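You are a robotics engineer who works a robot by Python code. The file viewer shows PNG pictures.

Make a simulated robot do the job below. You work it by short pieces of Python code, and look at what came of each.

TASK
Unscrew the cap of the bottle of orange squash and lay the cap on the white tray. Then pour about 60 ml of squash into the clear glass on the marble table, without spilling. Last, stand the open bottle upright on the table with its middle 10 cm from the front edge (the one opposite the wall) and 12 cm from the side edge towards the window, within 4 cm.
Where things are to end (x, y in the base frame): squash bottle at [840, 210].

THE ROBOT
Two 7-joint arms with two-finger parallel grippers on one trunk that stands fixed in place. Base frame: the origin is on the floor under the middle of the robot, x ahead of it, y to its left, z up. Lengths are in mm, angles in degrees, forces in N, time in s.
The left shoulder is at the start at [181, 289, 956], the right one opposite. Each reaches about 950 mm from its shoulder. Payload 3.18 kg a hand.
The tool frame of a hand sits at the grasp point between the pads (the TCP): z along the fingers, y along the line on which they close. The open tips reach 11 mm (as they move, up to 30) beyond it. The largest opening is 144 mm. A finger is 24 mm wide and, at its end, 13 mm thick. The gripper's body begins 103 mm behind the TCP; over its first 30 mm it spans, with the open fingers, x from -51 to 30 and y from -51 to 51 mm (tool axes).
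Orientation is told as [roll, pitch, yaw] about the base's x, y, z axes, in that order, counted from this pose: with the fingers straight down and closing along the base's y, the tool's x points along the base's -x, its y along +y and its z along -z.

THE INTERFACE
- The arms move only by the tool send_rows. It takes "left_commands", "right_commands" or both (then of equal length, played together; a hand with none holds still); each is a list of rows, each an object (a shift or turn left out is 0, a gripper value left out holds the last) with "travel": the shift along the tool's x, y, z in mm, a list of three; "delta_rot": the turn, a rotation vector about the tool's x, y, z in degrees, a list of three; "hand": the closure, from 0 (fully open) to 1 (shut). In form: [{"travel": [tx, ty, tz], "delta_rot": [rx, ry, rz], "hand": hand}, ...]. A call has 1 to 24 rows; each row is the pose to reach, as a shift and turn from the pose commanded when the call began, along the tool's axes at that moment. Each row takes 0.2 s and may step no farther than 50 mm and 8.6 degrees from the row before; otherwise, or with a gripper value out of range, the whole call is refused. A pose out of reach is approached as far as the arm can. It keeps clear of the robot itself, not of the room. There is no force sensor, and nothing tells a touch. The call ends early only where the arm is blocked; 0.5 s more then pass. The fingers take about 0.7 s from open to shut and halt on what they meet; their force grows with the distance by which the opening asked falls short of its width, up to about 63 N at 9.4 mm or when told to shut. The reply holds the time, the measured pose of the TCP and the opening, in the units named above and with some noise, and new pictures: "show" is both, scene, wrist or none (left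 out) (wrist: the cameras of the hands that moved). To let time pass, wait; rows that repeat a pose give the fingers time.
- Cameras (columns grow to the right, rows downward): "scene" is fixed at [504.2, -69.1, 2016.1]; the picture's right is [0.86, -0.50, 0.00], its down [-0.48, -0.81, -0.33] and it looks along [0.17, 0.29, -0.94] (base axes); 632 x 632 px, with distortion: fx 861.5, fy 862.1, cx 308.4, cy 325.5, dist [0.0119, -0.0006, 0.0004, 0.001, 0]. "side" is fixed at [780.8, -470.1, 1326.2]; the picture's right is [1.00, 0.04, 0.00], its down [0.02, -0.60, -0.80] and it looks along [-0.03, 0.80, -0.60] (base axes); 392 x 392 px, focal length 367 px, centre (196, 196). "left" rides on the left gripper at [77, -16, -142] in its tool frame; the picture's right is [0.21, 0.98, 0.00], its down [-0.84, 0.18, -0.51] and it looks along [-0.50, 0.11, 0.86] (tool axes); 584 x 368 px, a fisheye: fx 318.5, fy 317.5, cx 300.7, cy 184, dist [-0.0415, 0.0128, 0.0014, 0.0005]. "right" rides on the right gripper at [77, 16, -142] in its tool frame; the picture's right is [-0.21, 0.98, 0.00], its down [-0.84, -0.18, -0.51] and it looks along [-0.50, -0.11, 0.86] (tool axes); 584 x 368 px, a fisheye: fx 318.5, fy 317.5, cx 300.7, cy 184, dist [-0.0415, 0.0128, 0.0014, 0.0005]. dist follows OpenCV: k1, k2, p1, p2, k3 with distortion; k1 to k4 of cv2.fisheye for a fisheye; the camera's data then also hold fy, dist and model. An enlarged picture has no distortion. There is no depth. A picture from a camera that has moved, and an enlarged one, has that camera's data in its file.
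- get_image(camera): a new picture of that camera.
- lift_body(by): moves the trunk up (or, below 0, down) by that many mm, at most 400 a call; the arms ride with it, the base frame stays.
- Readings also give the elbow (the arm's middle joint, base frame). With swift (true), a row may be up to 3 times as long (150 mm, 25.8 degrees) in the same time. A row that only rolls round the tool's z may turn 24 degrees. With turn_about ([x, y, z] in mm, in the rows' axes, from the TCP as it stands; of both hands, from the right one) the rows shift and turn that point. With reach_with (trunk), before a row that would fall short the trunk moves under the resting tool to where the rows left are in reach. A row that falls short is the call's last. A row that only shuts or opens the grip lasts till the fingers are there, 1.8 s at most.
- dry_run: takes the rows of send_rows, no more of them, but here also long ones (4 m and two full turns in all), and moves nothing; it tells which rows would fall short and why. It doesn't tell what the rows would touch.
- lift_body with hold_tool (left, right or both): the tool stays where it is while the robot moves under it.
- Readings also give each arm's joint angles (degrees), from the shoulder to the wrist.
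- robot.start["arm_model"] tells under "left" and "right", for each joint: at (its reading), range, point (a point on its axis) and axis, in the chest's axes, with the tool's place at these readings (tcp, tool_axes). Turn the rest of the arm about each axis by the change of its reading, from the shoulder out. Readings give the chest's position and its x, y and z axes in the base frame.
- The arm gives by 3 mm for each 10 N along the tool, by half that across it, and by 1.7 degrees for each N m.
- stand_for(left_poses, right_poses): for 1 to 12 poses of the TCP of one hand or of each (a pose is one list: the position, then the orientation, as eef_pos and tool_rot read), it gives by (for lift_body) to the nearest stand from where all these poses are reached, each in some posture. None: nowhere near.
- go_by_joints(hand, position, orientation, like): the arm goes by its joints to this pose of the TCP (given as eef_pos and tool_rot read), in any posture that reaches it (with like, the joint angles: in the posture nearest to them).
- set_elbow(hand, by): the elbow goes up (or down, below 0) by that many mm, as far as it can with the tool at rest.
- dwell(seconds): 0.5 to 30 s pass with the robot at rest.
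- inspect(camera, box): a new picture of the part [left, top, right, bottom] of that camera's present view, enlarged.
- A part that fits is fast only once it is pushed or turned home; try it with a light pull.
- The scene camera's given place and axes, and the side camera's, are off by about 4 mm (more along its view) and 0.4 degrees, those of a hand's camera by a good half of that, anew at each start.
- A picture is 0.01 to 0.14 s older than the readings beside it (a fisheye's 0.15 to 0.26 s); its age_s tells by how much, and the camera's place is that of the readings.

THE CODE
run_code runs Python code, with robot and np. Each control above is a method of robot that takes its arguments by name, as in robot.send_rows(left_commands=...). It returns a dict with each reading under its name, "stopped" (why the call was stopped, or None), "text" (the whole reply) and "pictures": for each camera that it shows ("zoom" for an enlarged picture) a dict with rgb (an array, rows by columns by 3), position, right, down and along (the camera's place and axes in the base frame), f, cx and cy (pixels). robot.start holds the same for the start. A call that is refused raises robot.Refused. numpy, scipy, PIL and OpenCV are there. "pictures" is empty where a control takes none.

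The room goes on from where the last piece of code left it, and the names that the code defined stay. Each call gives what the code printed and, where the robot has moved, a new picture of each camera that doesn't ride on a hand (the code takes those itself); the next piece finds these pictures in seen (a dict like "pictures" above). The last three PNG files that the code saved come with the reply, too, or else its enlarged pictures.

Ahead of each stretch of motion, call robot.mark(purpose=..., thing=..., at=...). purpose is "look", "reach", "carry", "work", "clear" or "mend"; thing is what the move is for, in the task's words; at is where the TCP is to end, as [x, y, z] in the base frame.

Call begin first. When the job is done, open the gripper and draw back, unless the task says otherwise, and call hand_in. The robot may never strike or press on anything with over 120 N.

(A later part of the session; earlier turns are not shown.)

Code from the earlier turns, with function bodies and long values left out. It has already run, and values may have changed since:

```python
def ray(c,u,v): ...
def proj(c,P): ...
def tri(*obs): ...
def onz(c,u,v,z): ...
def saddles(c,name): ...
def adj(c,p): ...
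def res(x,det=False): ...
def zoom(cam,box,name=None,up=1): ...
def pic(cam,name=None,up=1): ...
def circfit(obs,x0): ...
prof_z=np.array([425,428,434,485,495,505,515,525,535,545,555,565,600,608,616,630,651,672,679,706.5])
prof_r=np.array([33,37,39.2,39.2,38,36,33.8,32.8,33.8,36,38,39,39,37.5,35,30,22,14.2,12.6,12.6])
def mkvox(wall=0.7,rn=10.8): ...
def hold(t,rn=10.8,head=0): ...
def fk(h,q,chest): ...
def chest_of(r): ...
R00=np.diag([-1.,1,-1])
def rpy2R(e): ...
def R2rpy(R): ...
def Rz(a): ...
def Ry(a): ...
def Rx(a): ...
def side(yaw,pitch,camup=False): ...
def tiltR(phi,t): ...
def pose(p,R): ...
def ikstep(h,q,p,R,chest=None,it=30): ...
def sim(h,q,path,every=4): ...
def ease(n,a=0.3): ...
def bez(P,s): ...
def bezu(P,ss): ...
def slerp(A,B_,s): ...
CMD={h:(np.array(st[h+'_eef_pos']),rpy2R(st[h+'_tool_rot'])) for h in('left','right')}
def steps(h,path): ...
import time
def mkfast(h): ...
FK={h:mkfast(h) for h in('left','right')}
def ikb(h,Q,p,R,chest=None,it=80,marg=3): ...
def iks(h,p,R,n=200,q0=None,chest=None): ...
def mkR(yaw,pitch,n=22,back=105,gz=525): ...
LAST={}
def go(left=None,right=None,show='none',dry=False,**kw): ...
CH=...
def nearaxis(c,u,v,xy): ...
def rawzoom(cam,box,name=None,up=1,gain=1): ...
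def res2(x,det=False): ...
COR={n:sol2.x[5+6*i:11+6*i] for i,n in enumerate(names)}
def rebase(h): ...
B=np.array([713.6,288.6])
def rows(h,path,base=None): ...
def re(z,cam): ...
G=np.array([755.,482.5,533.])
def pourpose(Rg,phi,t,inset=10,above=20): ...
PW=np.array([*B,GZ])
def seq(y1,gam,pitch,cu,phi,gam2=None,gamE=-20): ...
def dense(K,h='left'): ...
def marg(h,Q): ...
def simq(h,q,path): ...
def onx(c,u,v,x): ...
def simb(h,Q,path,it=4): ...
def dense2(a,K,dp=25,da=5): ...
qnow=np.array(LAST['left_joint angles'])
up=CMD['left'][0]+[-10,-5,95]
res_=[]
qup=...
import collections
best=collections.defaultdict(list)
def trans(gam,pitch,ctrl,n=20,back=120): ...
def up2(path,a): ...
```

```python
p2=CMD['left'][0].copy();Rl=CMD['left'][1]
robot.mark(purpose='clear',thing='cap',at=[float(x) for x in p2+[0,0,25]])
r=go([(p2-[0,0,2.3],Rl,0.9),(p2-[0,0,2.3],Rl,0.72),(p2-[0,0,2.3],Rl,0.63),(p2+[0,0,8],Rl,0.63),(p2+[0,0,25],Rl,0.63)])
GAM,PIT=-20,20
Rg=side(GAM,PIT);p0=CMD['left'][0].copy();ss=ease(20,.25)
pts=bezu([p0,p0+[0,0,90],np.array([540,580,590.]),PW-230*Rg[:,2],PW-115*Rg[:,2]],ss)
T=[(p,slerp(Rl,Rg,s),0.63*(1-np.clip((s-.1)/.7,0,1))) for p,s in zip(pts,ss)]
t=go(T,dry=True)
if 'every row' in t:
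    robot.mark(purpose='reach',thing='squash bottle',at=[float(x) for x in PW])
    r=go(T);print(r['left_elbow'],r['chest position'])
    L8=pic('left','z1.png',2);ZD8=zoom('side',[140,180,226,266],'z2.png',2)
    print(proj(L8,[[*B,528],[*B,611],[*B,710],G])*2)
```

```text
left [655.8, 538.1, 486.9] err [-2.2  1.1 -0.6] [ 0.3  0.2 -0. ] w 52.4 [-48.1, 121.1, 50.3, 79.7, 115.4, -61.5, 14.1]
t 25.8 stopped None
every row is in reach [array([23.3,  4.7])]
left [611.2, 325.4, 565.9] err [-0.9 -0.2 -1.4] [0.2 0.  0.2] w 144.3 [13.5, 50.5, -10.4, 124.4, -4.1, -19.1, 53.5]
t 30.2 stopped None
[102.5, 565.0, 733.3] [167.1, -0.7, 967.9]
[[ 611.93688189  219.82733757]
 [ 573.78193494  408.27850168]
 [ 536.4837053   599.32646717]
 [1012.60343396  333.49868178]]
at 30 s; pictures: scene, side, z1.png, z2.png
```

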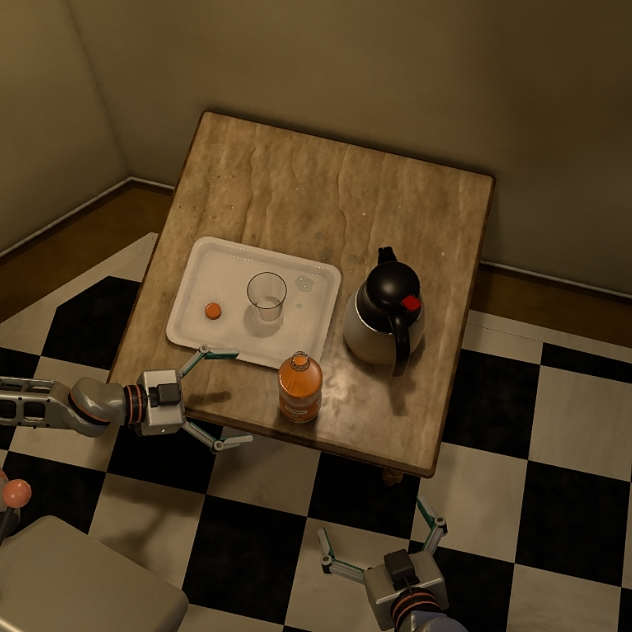

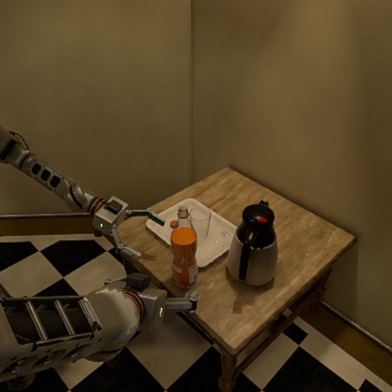

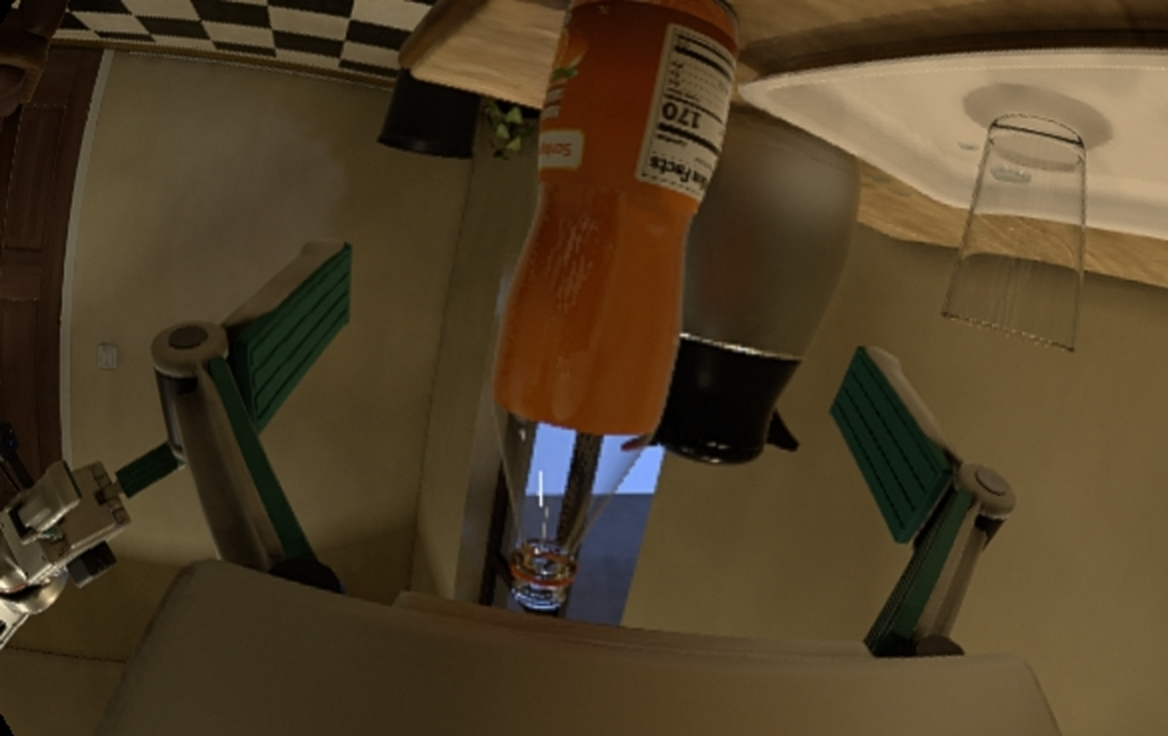

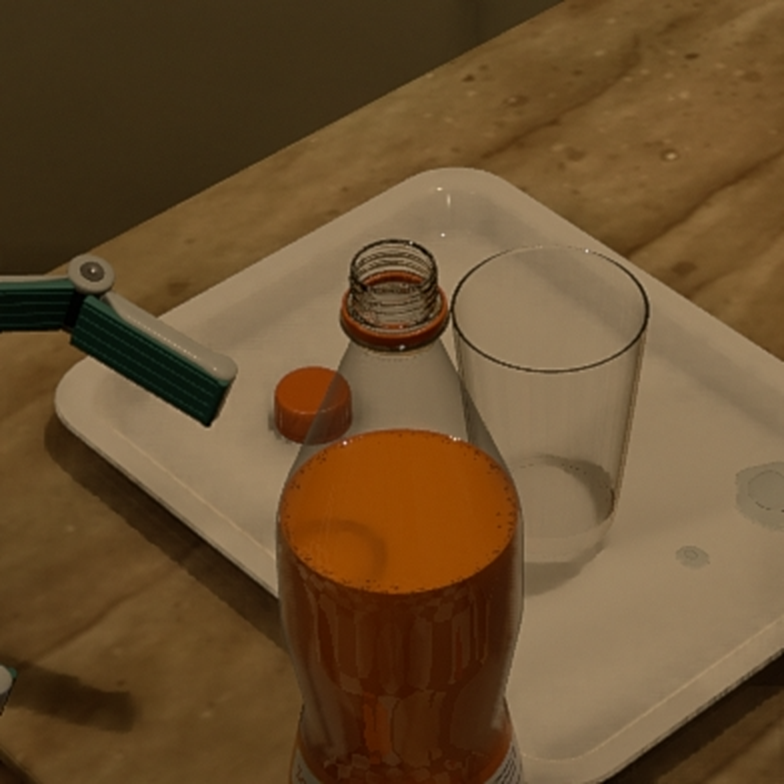

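```python
def zg(cam,box,name,up=1,gain=1.5):
    return adj(rawzoom(cam,box,name,up,gain),COR[cam])
ZG=zg('left',[445,45,585,185],'z1.png',2,1.7)
ZBt=zg('left',[190,0,410,220],'z2.png',2,1.7)
ZG2=zg('side',[178,200,226,248],'z3.png',3,1.6)
```

```text
Traceback (most recent call last):
  File "code37", line 4, in <module>
    ZG=zg('left',[445,45,585,185],'z1.png',2,1.7)
  File "code37", line 3, in zg
    return adj(rawzoom(cam,box,name,up,gain),COR[cam])
               ~~~~~~~^^^^^^^^^^^^^^^^^^^^^^
  File "code20", line 3, in rawzoom
    z=robot.inspect(camera=cam,box=box)['pictures']['zoom']
      ~~~~~~~~~~~~~^^^^^^^^^^^^^^^^^^^^
Refused: 585 is not a number from 0 to 584
at 30 s; pictures: none, as the robot has not moved
```

```python
ZG=zg('left',[440,45,580,185],'z1.png',2,1.7)
ZBt=zg('left',[190,0,410,220],'z2.png',2,1.7)
ZG2=zg('side',[178,200,226,248],'z3.png',3,1.6)
```

```text
at 30 s; pictures: z1.png, z2.png, z3.png
```

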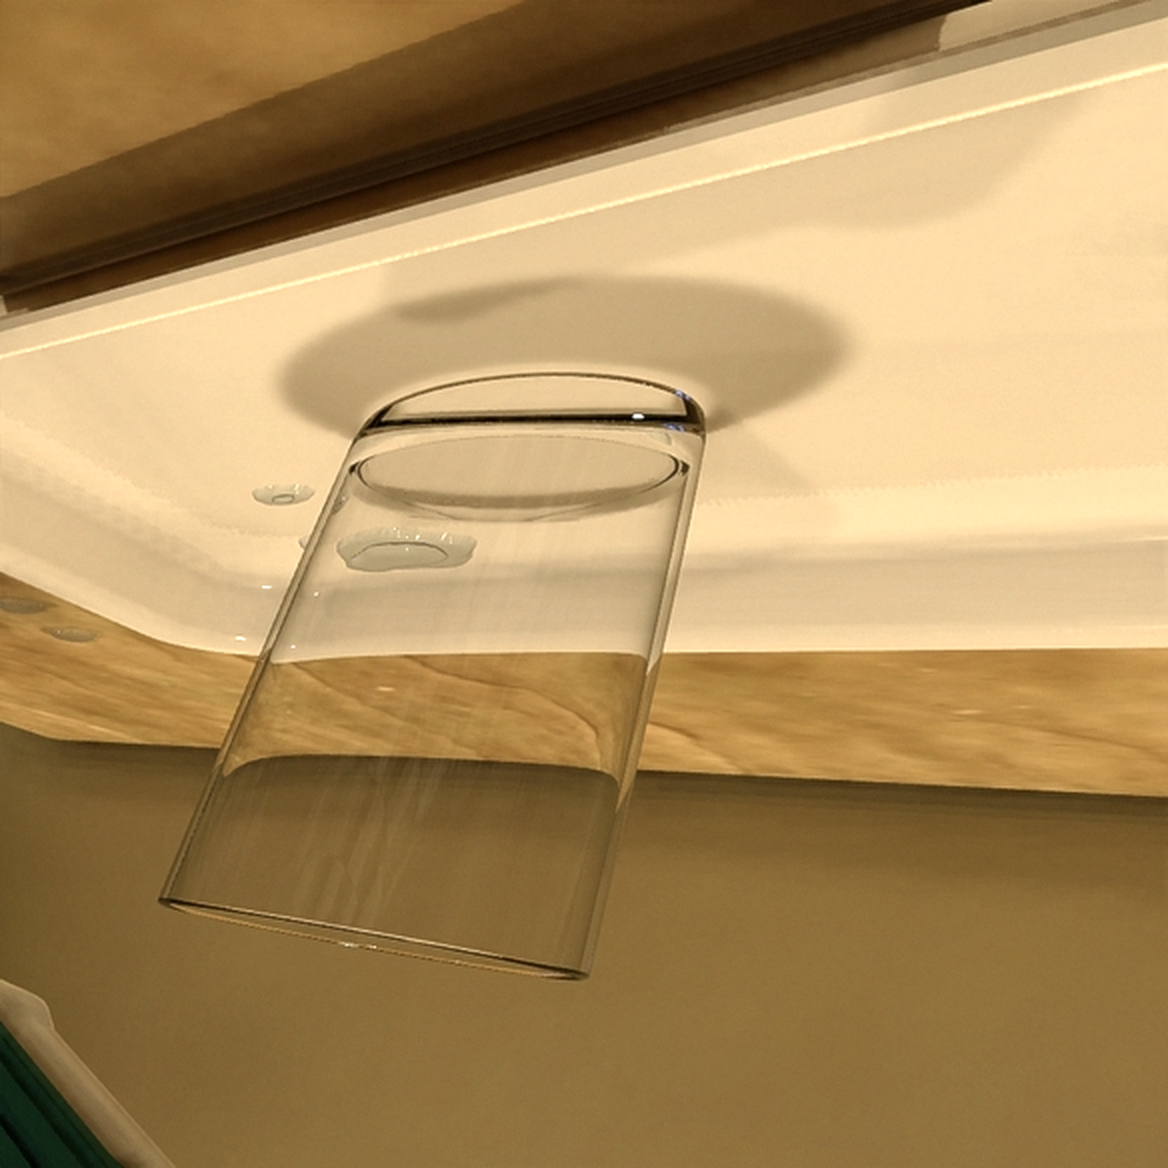

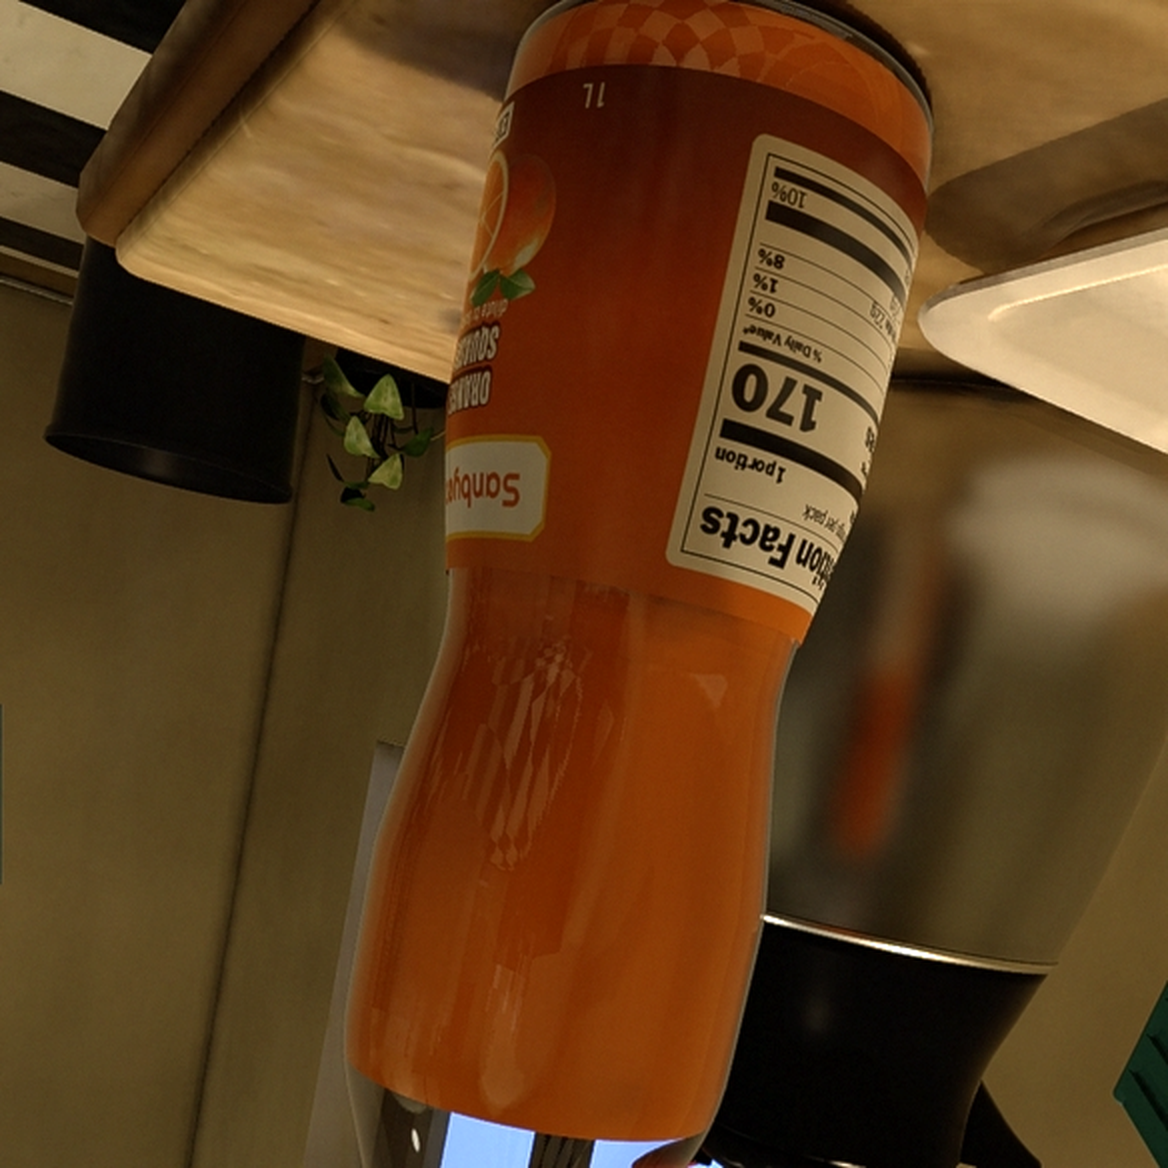

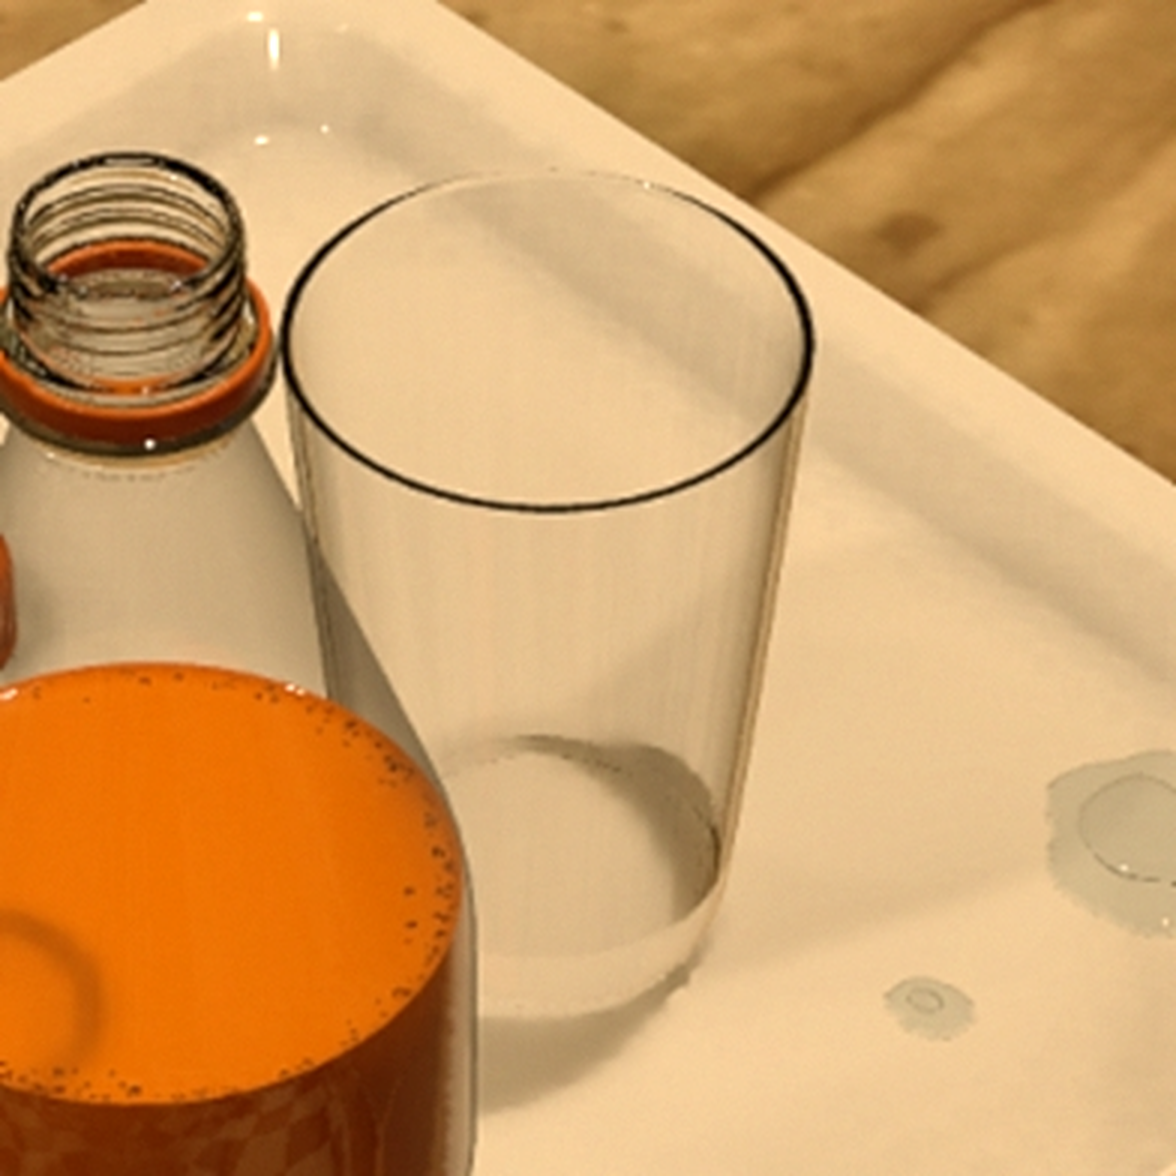

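```python
Gxy=[754.4,481.7]
for nm,u,v in [('rimL',159,902),('rimR',590,977),('rimLin',170,903),('rimRin',579,975),('midL',258,662),('midR',659,672),('lowL',357,437),('lowR',707,432),('inbotL',352,468),('inbotR',686,468),('inbotL2',362,468),('inbotR2',677,468)]:
    print(nm,nearaxis(ZG,u/2,v/2,Gxy))
def onsurf(c,u,v,xy,r,far=False):
    o,d=ray(c,u,v);a=d[:2]@d[:2];w=o[:2]-xy;b=2*w@d[:2];cc=w@w-r*r;t=(-b+(1 if far else -1)*np.sqrt(b*b-4*a*cc))/(2*a);return (o+t*d).round(1)
print('base front',onsurf(ZG,545/2,373/2,Gxy,28),'inner front',onsurf(ZG,520/2,436/2,Gxy,26),'inner back',onsurf(ZG,515/2,498/2,Gxy,26,True))
print('side: inner back',onsurf(ZG2,555/3,745/3,Gxy,26,True),'base front',onsurf(ZG2,555/3,1018/3,Gxy,28))
for nm,u,v in [('botL',510,88),('botR',931,150),('L',460,330),('R',885,400),('lblL',448,568),('lblR',803,642),('wL',442,650),('wR',780,710),('L2',400,785),('R2',768,850),('L3',358,920),('R3',752,980),('L4',345,1040),('R4',722,1100)]:
    print(nm,nearaxis(ZBt,u/2,v/2,B))
print('lip',circfit([(ZG2,3,[(10,240),(243,240),(127,153)])],[*B,709,13]),[onz(ZG2,127/3,228/3,z) for z in(707,709,711)])
K=seq(0,GAM,PIT,False,50,gam2=-35,gamE=5)[6:]
print(robot.dry_run(left_commands=rows('left',K))['text'])
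CH=chest_of(LAST);qnow=np.array(LAST['left_joint angles'])
P,idx=dense2(CMD['left'],K);Q,E=simb('left',qnow[None],P,it=6);print(Q[idx,0].round(),E.max())
```

```text
rimL (array([764.2, 445.3, 533.8]), 37.7)
rimR (array([738.1, 512.5, 532.9]), 34.8)
rimLin (array([763.9, 447.4, 533.5]), 35.6)
rimRin (array([739. , 511.2, 532.9]), 33.3)
midL (array([763.5, 449.8, 480.8]), 33.2)
midR (array([741.3, 507.6, 476.6]), 29.1)
lowL (array([762.5, 454.6, 434.7]), 28.3)
lowR (array([743.9, 503.2, 434.1]), 23.9)
inbotL (array([762.4, 455.4, 440.8]), 27.5)
inbotR (array([744.5, 502.3, 440.3]), 22.8)
inbotL2 (array([762. , 457.1, 440.7]), 25.8)
inbotR2 (array([745.1, 501.2, 440.2]), 21.6)
base front [729.  469.9 432.9] inner front [731.1 470.2 442.8] inner back [778.5 491.4 437.5]
side: inner back [756.3 507.6 432.5] base front [758.  453.9 429.4]
botL (array([698.8, 254.9, 437.7]), 36.9)
botR (array([718.7, 325.7, 433. ]), 37.4)
L (array([698.1, 253.7, 478. ]), 38.2)
R (array([718.7, 327.5, 474.6]), 39.2)
lblL (array([700.8, 258.3, 518.3]), 32.9)
lblR (array([718.7, 322.6, 518.3]), 34.3)
wL (array([701.6, 259.6, 532.9]), 31.4)
wR (array([718.7, 321.1, 531.1]), 32.9)
L2 (array([699.9, 256.8, 558.8]), 34.6)
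R2 (array([718.7, 324.7, 557. ]), 36.4)
L3 (array([698.1, 253.9, 585.5]), 38.0)
R3 (array([718.7, 327.1, 581.8]), 38.9)
L4 (array([698.9, 255.1, 609.1]), 36.5)
R4 (array([718.7, 326.6, 606.1]), 38.3)
lip (array([713.3, 287.8, 708.1,  12.8]), array([ 0.,  0., -0.])) [array([713.3, 288.8, 707. ]), array([713.5, 286.4, 709. ]), array([713.7, 283.9, 711. ])]
every row is in reach
[[ 39.  44. -28. 107.   0. -20.  50.]
 [ 41.  48. -29. 113.   5. -26.  52.]
 [ 70.  69. -75.  88.   7.  38.  74.]
 [ 75.  67. -83.  83.   4.  55.  97.]
 [ 77.  68. -84.  84.   5.  58. 104.]
 [ 70.  69. -75.  88.   8.  38.  74.]
 [ 38.  10. -19. 112. -15. -52.  52.]
 [ 51.   3. -21.  89. -25. -43.  57.]
 [ 34.   3. -23. 115. -24. -54.  53.]] 6.557673047666197e-07
at 30 s; pictures: scene, side
```

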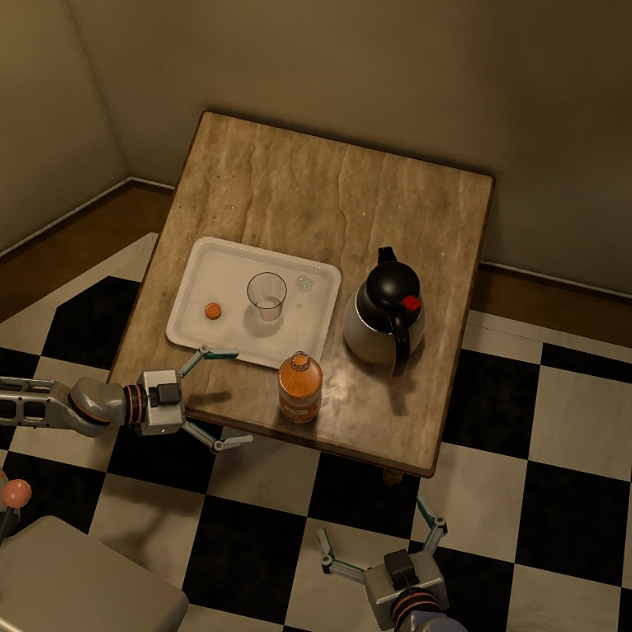

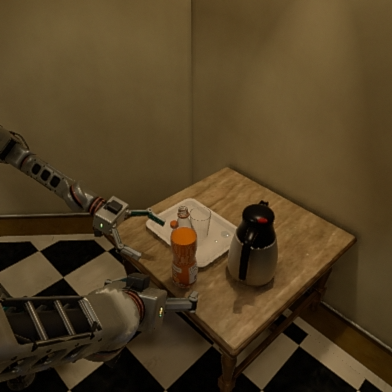

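```python
GZ=530.;LIPZ=709.;PW=np.array([714.2,289.0,GZ+0.5]);G=np.array([755.,481.,533.])
p0=CMD['left'][0].copy();ss=ease(10,.35)
path=[(p0+(PW-p0)*s,Rg,0.3*s) for s in ss]+[(PW,Rg,c) for c in(0.44,0.54,0.66,0.66)]
robot.mark(purpose='reach',thing='squash bottle',at=[float(x) for x in PW])
r=go(path)
L9=pic('left','z1.png',2);ZD9=zoom('side',[130,190,240,300],'z2.png',2);ZR9=zoom('right',[250,10,460,220],'z3.png',1)
```

```text
left [712.8, 288.4, 531.1] err [-1.4 -0.6  0.6] [0.1 0.2 0.1] w 68.4 [39.1, 43.9, -28.0, 107.6, 1.6, -20.9, 48.9]
t 34.0 stopped None
at 34 s; pictures: scene, side, z1.png, z2.png, z3.png
```

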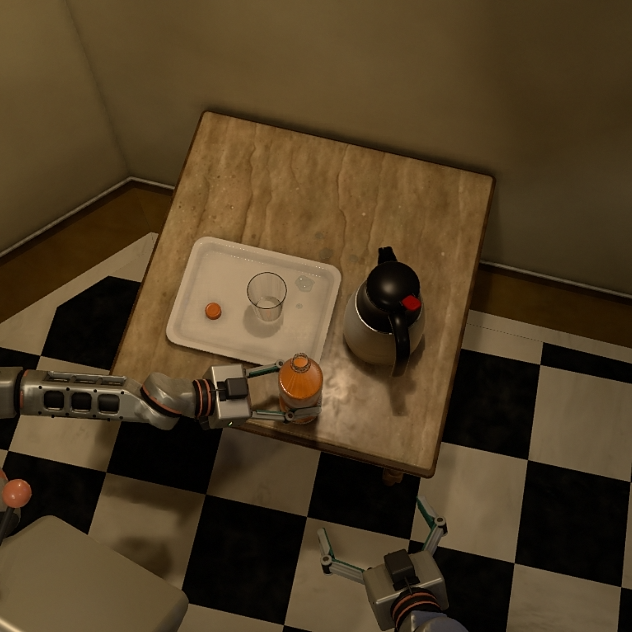

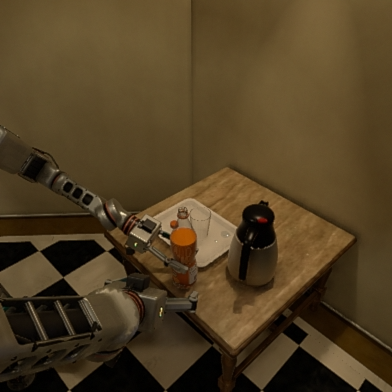

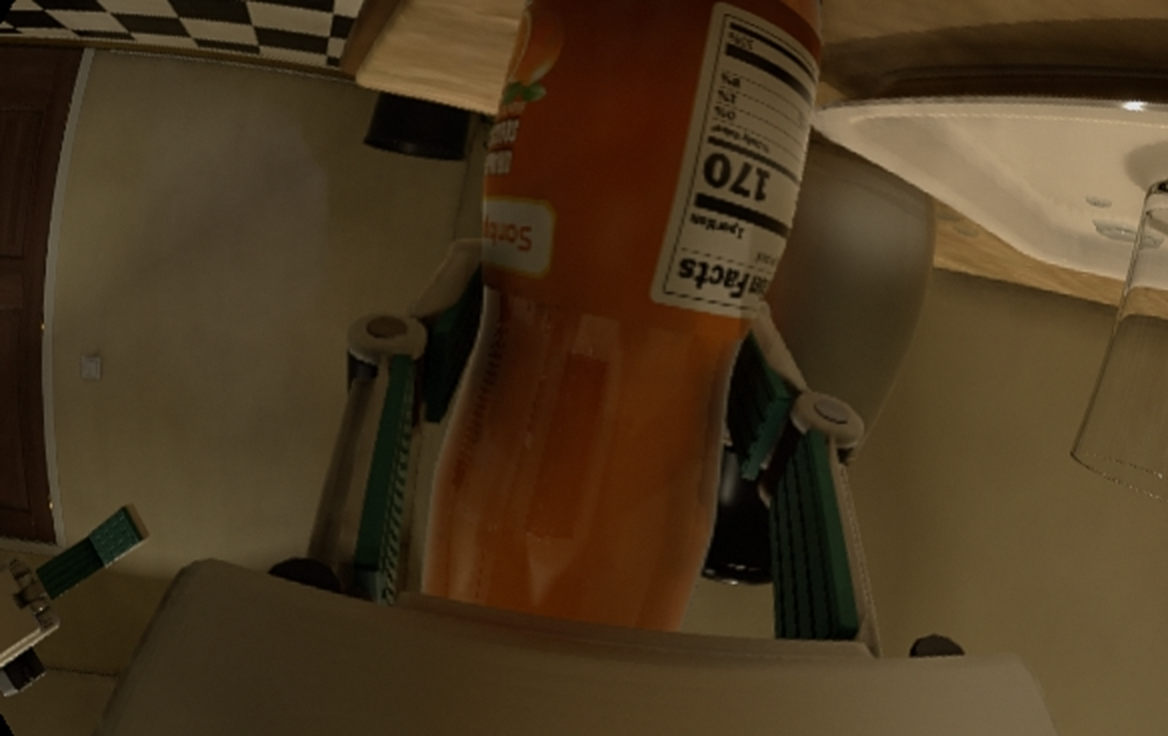

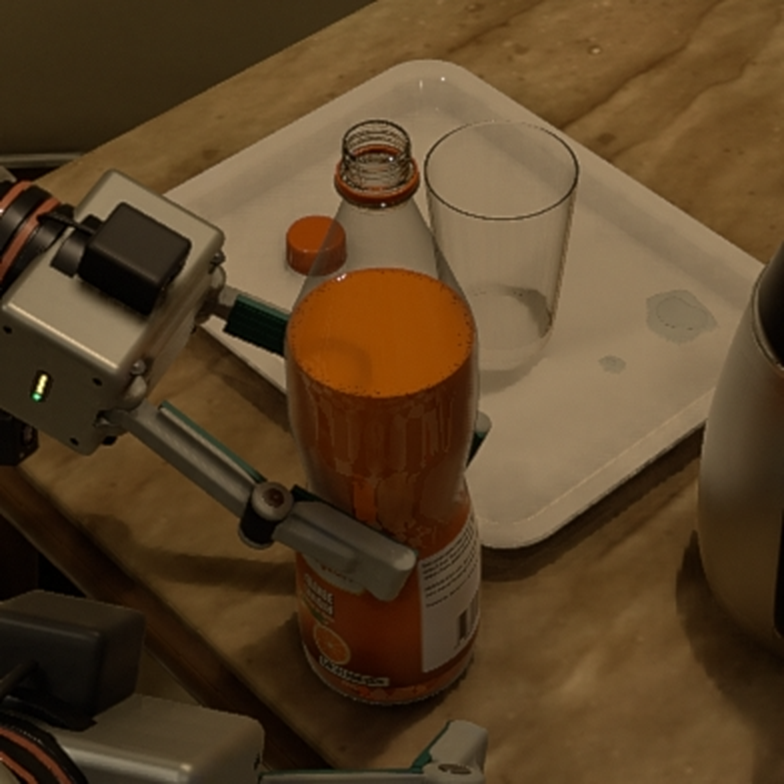

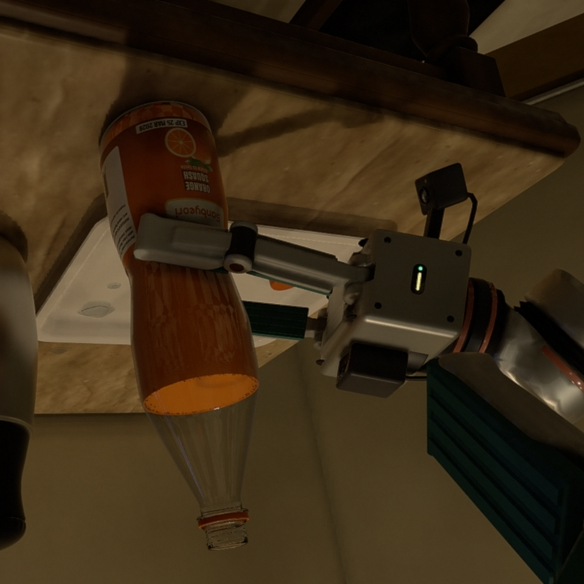

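```python
PHI=50;U=np.array([np.cos(np.radians(PHI)),np.sin(np.radians(PHI)),0]);Rp=side(-35,PIT)
LIPOFF=np.array([0.,0,0])
def pp(t):
    inset=np.interp(t,[60,66,76,90],[26,18,9,8]);above=np.interp(t,[55,66,72,77,79,90],[108,68,44,26,22,22])
    T=tiltR(PHI,t);lip=G+LIPOFF-inset*U+[0,0,above]
    return lip-T@(12*U+[0,0,LIPZ-GZ]),T@Rp
def bottle_pts(p,R):
    Rb=R@Rg.T;a=np.linspace(0,2*np.pi,24,endpoint=False);zz=np.arange(425,707,4.);rr=np.interp(zz,prof_z,prof_r);rr[(zz>684)&(zz<692)]=16.5
    P=np.array([[r*np.cos(x),r*np.sin(x),z+3-GZ] for z,r in zip(zz,rr) for x in a]);return P@Rb.T+p
def hand_pts(p,R):
    P=[[x,y,z] for x in(-13,13) for y in(-60,60) for z in(-100,-60,-30)]+[[x,y,28] for x in(-12,12) for y in(-48,48)]+[[x,y,z] for x in(-51,30) for y in(-51,51) for z in(-103,-170)]+[[x,y,z] for x in(65,105) for y in(-40,5) for z in(-135,-170)]+[[x,y,z] for x in(-50,50) for y in(-50,50) for z in(-200,-300)]
    return np.array(P)@R.T+p
def clear(P):
    on=(P[:,0]+P[:,1]>895)&(P[:,0]-P[:,1]>-105);tray=(P[:,0]+P[:,1]>1075)
    h=np.where(tray,P[:,2]-447,P[:,2]-428)[on].min()
    rr=np.linalg.norm(P[:,:2]-G[:2],axis=1);g=np.hypot(np.maximum(rr-36.5,0),np.maximum(P[:,2]-533,0)).min()
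    return round(h),round(g)
p0=CMD['left'][0].copy();n=24;ss=ease(n,.35);pe,Re_=pp(66)
pts=bezu([p0,p0+[0,0,55],pe+[15,-10,30],pe],ss)
path=[]
for p,s in zip(pts,ss):
    w=np.clip((s-0.12)/0.88,0,1);w=0.5*w+0.5*w*w*(3-2*w)
    path.append((p,tiltR(PHI,66*w)@side(GAM-15*w,PIT)))
for x in path[::2]+[pp(t) for t in(66,70,74,78,81,84)]: print(x[0].round(),clear(bottle_pts(*x)),clear(hand_pts(*x)))
t=go(path,dry=True)
```

```text
[714. 289. 531.] (1, 121) (50, 98)
[714. 289. 535.] (5, 121) (54, 98)
[713. 290. 542.] (12, 120) (62, 98)
[709. 292. 553.] (21, 121) (75, 98)
[700. 298. 562.] (28, 123) (91, 98)
[687. 306. 567.] (32, 116) (100, 94)
[673. 314. 566.] (35, 105) (92, 90)
[660. 322. 562.] (38, 88) (83, 91)
[649. 329. 555.] (40, 71) (74, 87)
[641. 334. 548.] (45, 59) (66, 85)
[637. 337. 543.] (46, 50) (61, 87)
[635. 338. 540.] (44, 46) (58, 88)
[635. 338. 539.] (44, 46) (57, 88)
[635. 338. 535.] (46, 35) (53, 89)
[635. 338. 532.] (48, 24) (49, 89)
[635. 338. 532.] (52, 15) (47, 91)
[635. 338. 539.] (63, 14) (54, 92)
[634. 337. 548.] (70, 15) (63, 94)
every row is in reach [array([7.9, 6.1])]
at 34 s; pictures: scene, side
```

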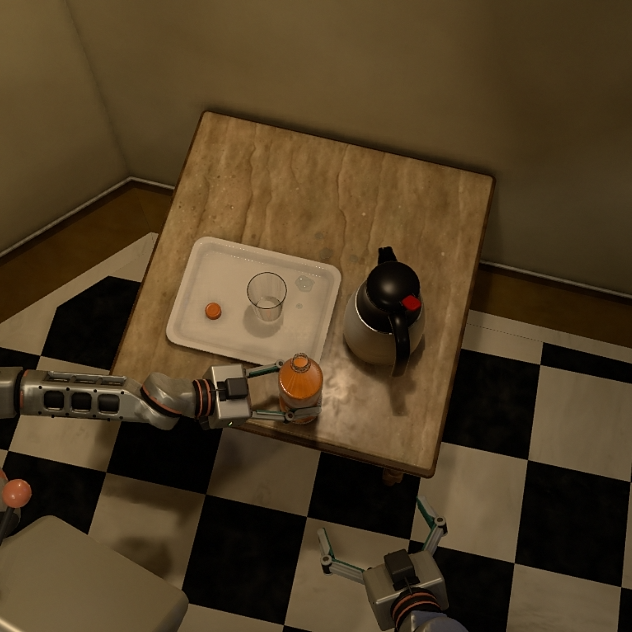

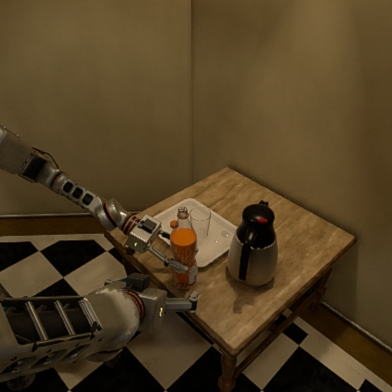

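```python
robot.mark(purpose='carry',thing='squash bottle',at=[float(x) for x in pe])
r=go(path)
ZD10=zg('side',[145,185,225,265],'z1.png',2,1.4);ZS10=zg('scene',[205,245,315,355],'z2.png',1,1.4);ZR10=zg('right',[280,50,400,170],'z3.png',2,1.5)
def lipc(t):
    p,R=pp(t);return p+tiltR(PHI,t)@[0,0,LIPZ-GZ]
print(lipc(66),proj(ZD10,lipc(66))*2,proj(ZS10,lipc(66)),proj(ZR10,lipc(66))*2)
```

```text
left [634.3, 337.9, 539.1] err [-0.9 -0.3 -0.1] [0.  0.2 0. ] w 74.3 [86.5, 70.4, -95.7, 89.3, 13.6, 48.6, 85.6]
t 39.9 stopped None
[740.29247973 463.47225988 611.96254549] [[498.46234453 128.0859477 ]] [[335.78317654 230.44167839]] [[ 542.12295227 1132.61373381]]
at 40 s; pictures: scene, side, z1.png, z2.png, z3.png
```

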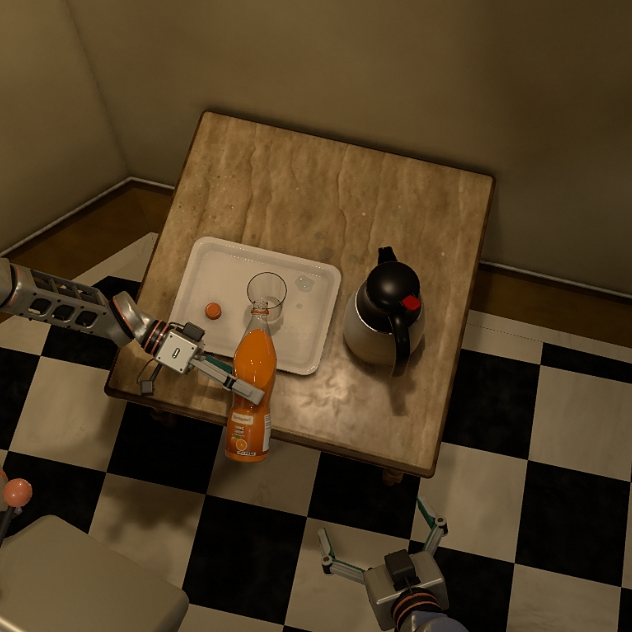

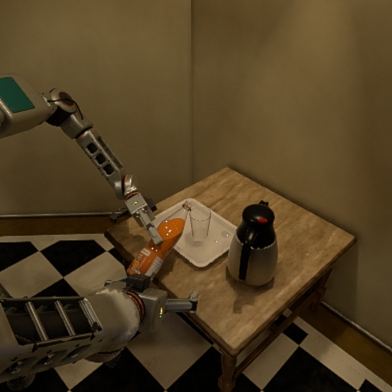

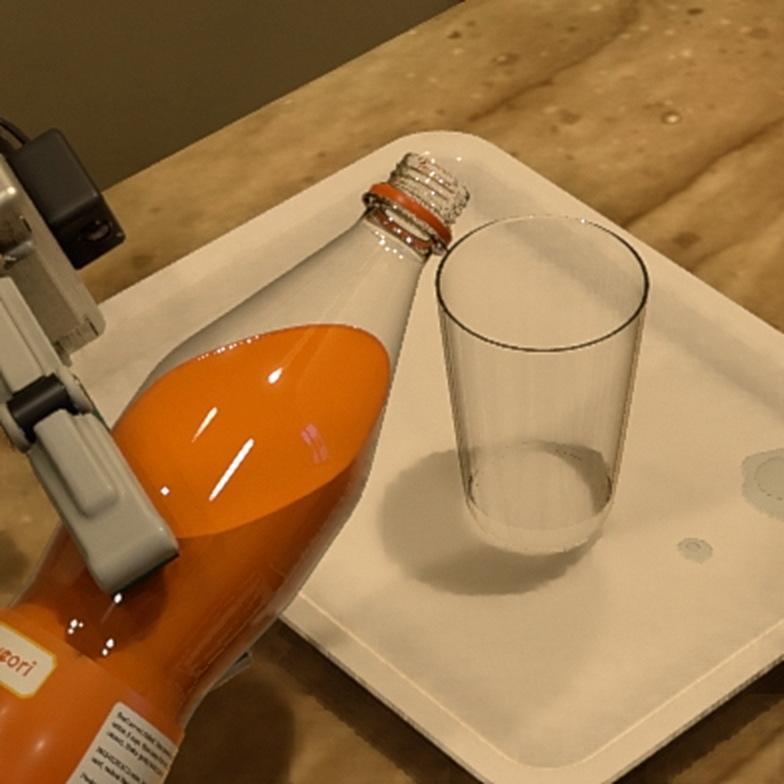

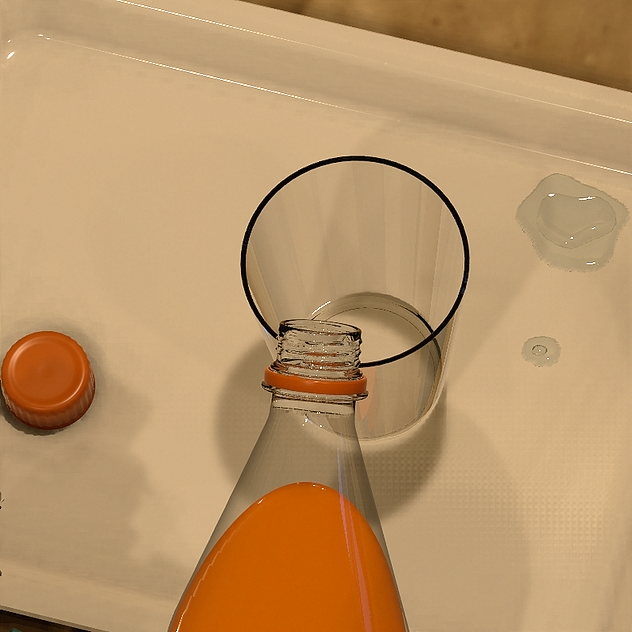

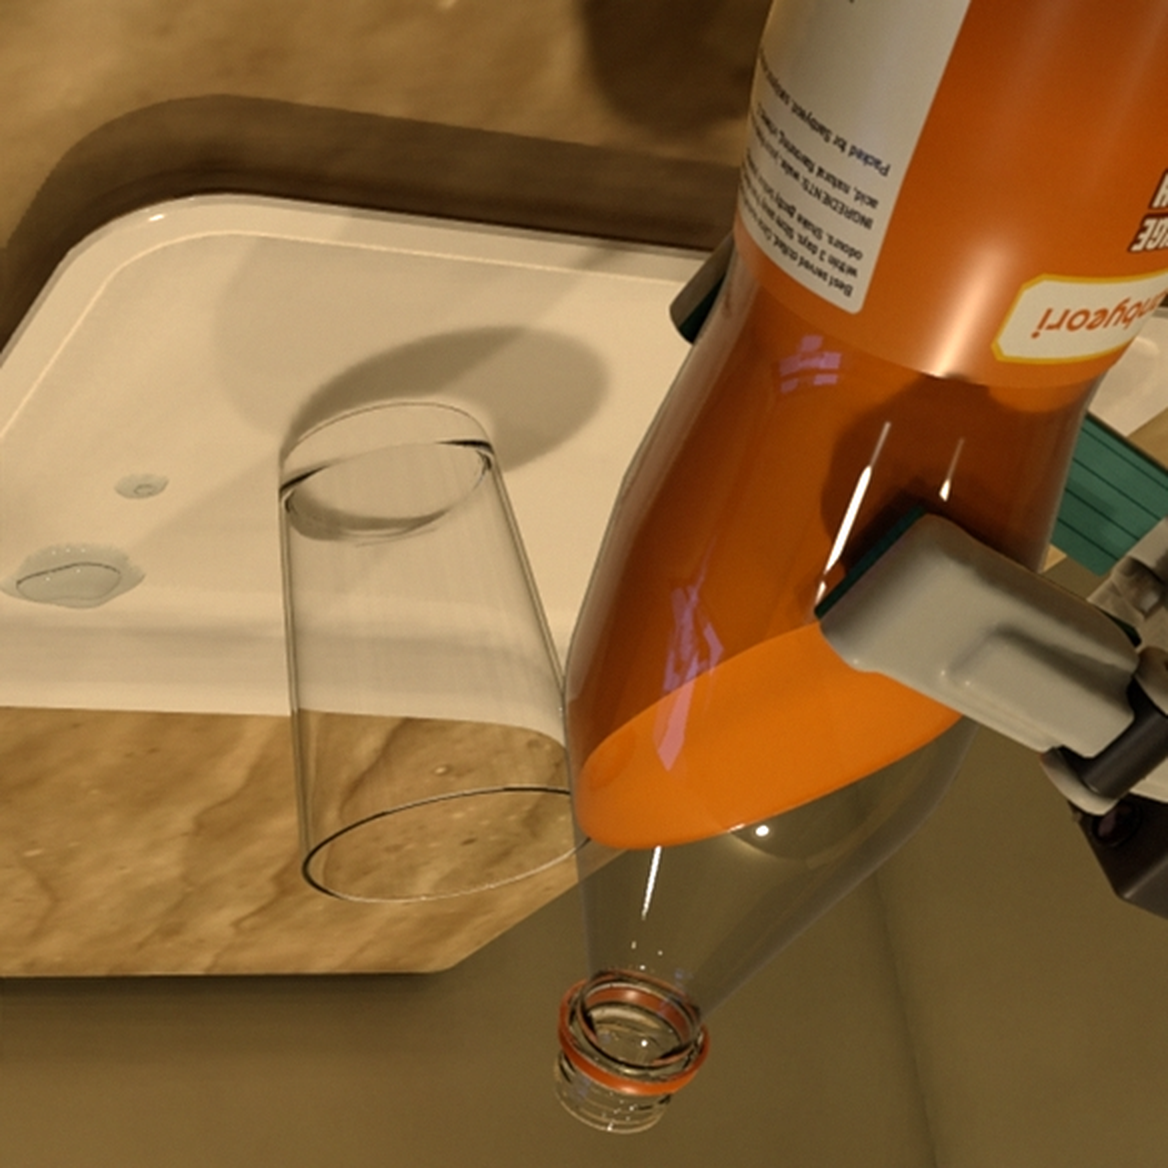

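```python
L10=pic('left','z1.png',2)
ZD11=zg('side',[110,180,230,300],'z2.png',3,1.4);ZS11=zg('scene',[140,280,330,470],'z3.png',2,1.4)
print('lip',tri((ZD10,438/2,175/2),(ZS10,320,328),(ZR10,612/2,1088/2)))
print('ring',tri((ZD10,408/2,217/2),(ZS10,315,378),(ZR10,634/2,1035/2)))
```

```text
lip (array([720.5, 438.7, 611.1]), [1.4, 0.4, 1.6])
ring (array([712. , 427.7, 603.2]), [1.0, 0.6, 1.5])
at 40 s; pictures: z1.png, z2.png, z3.png
```

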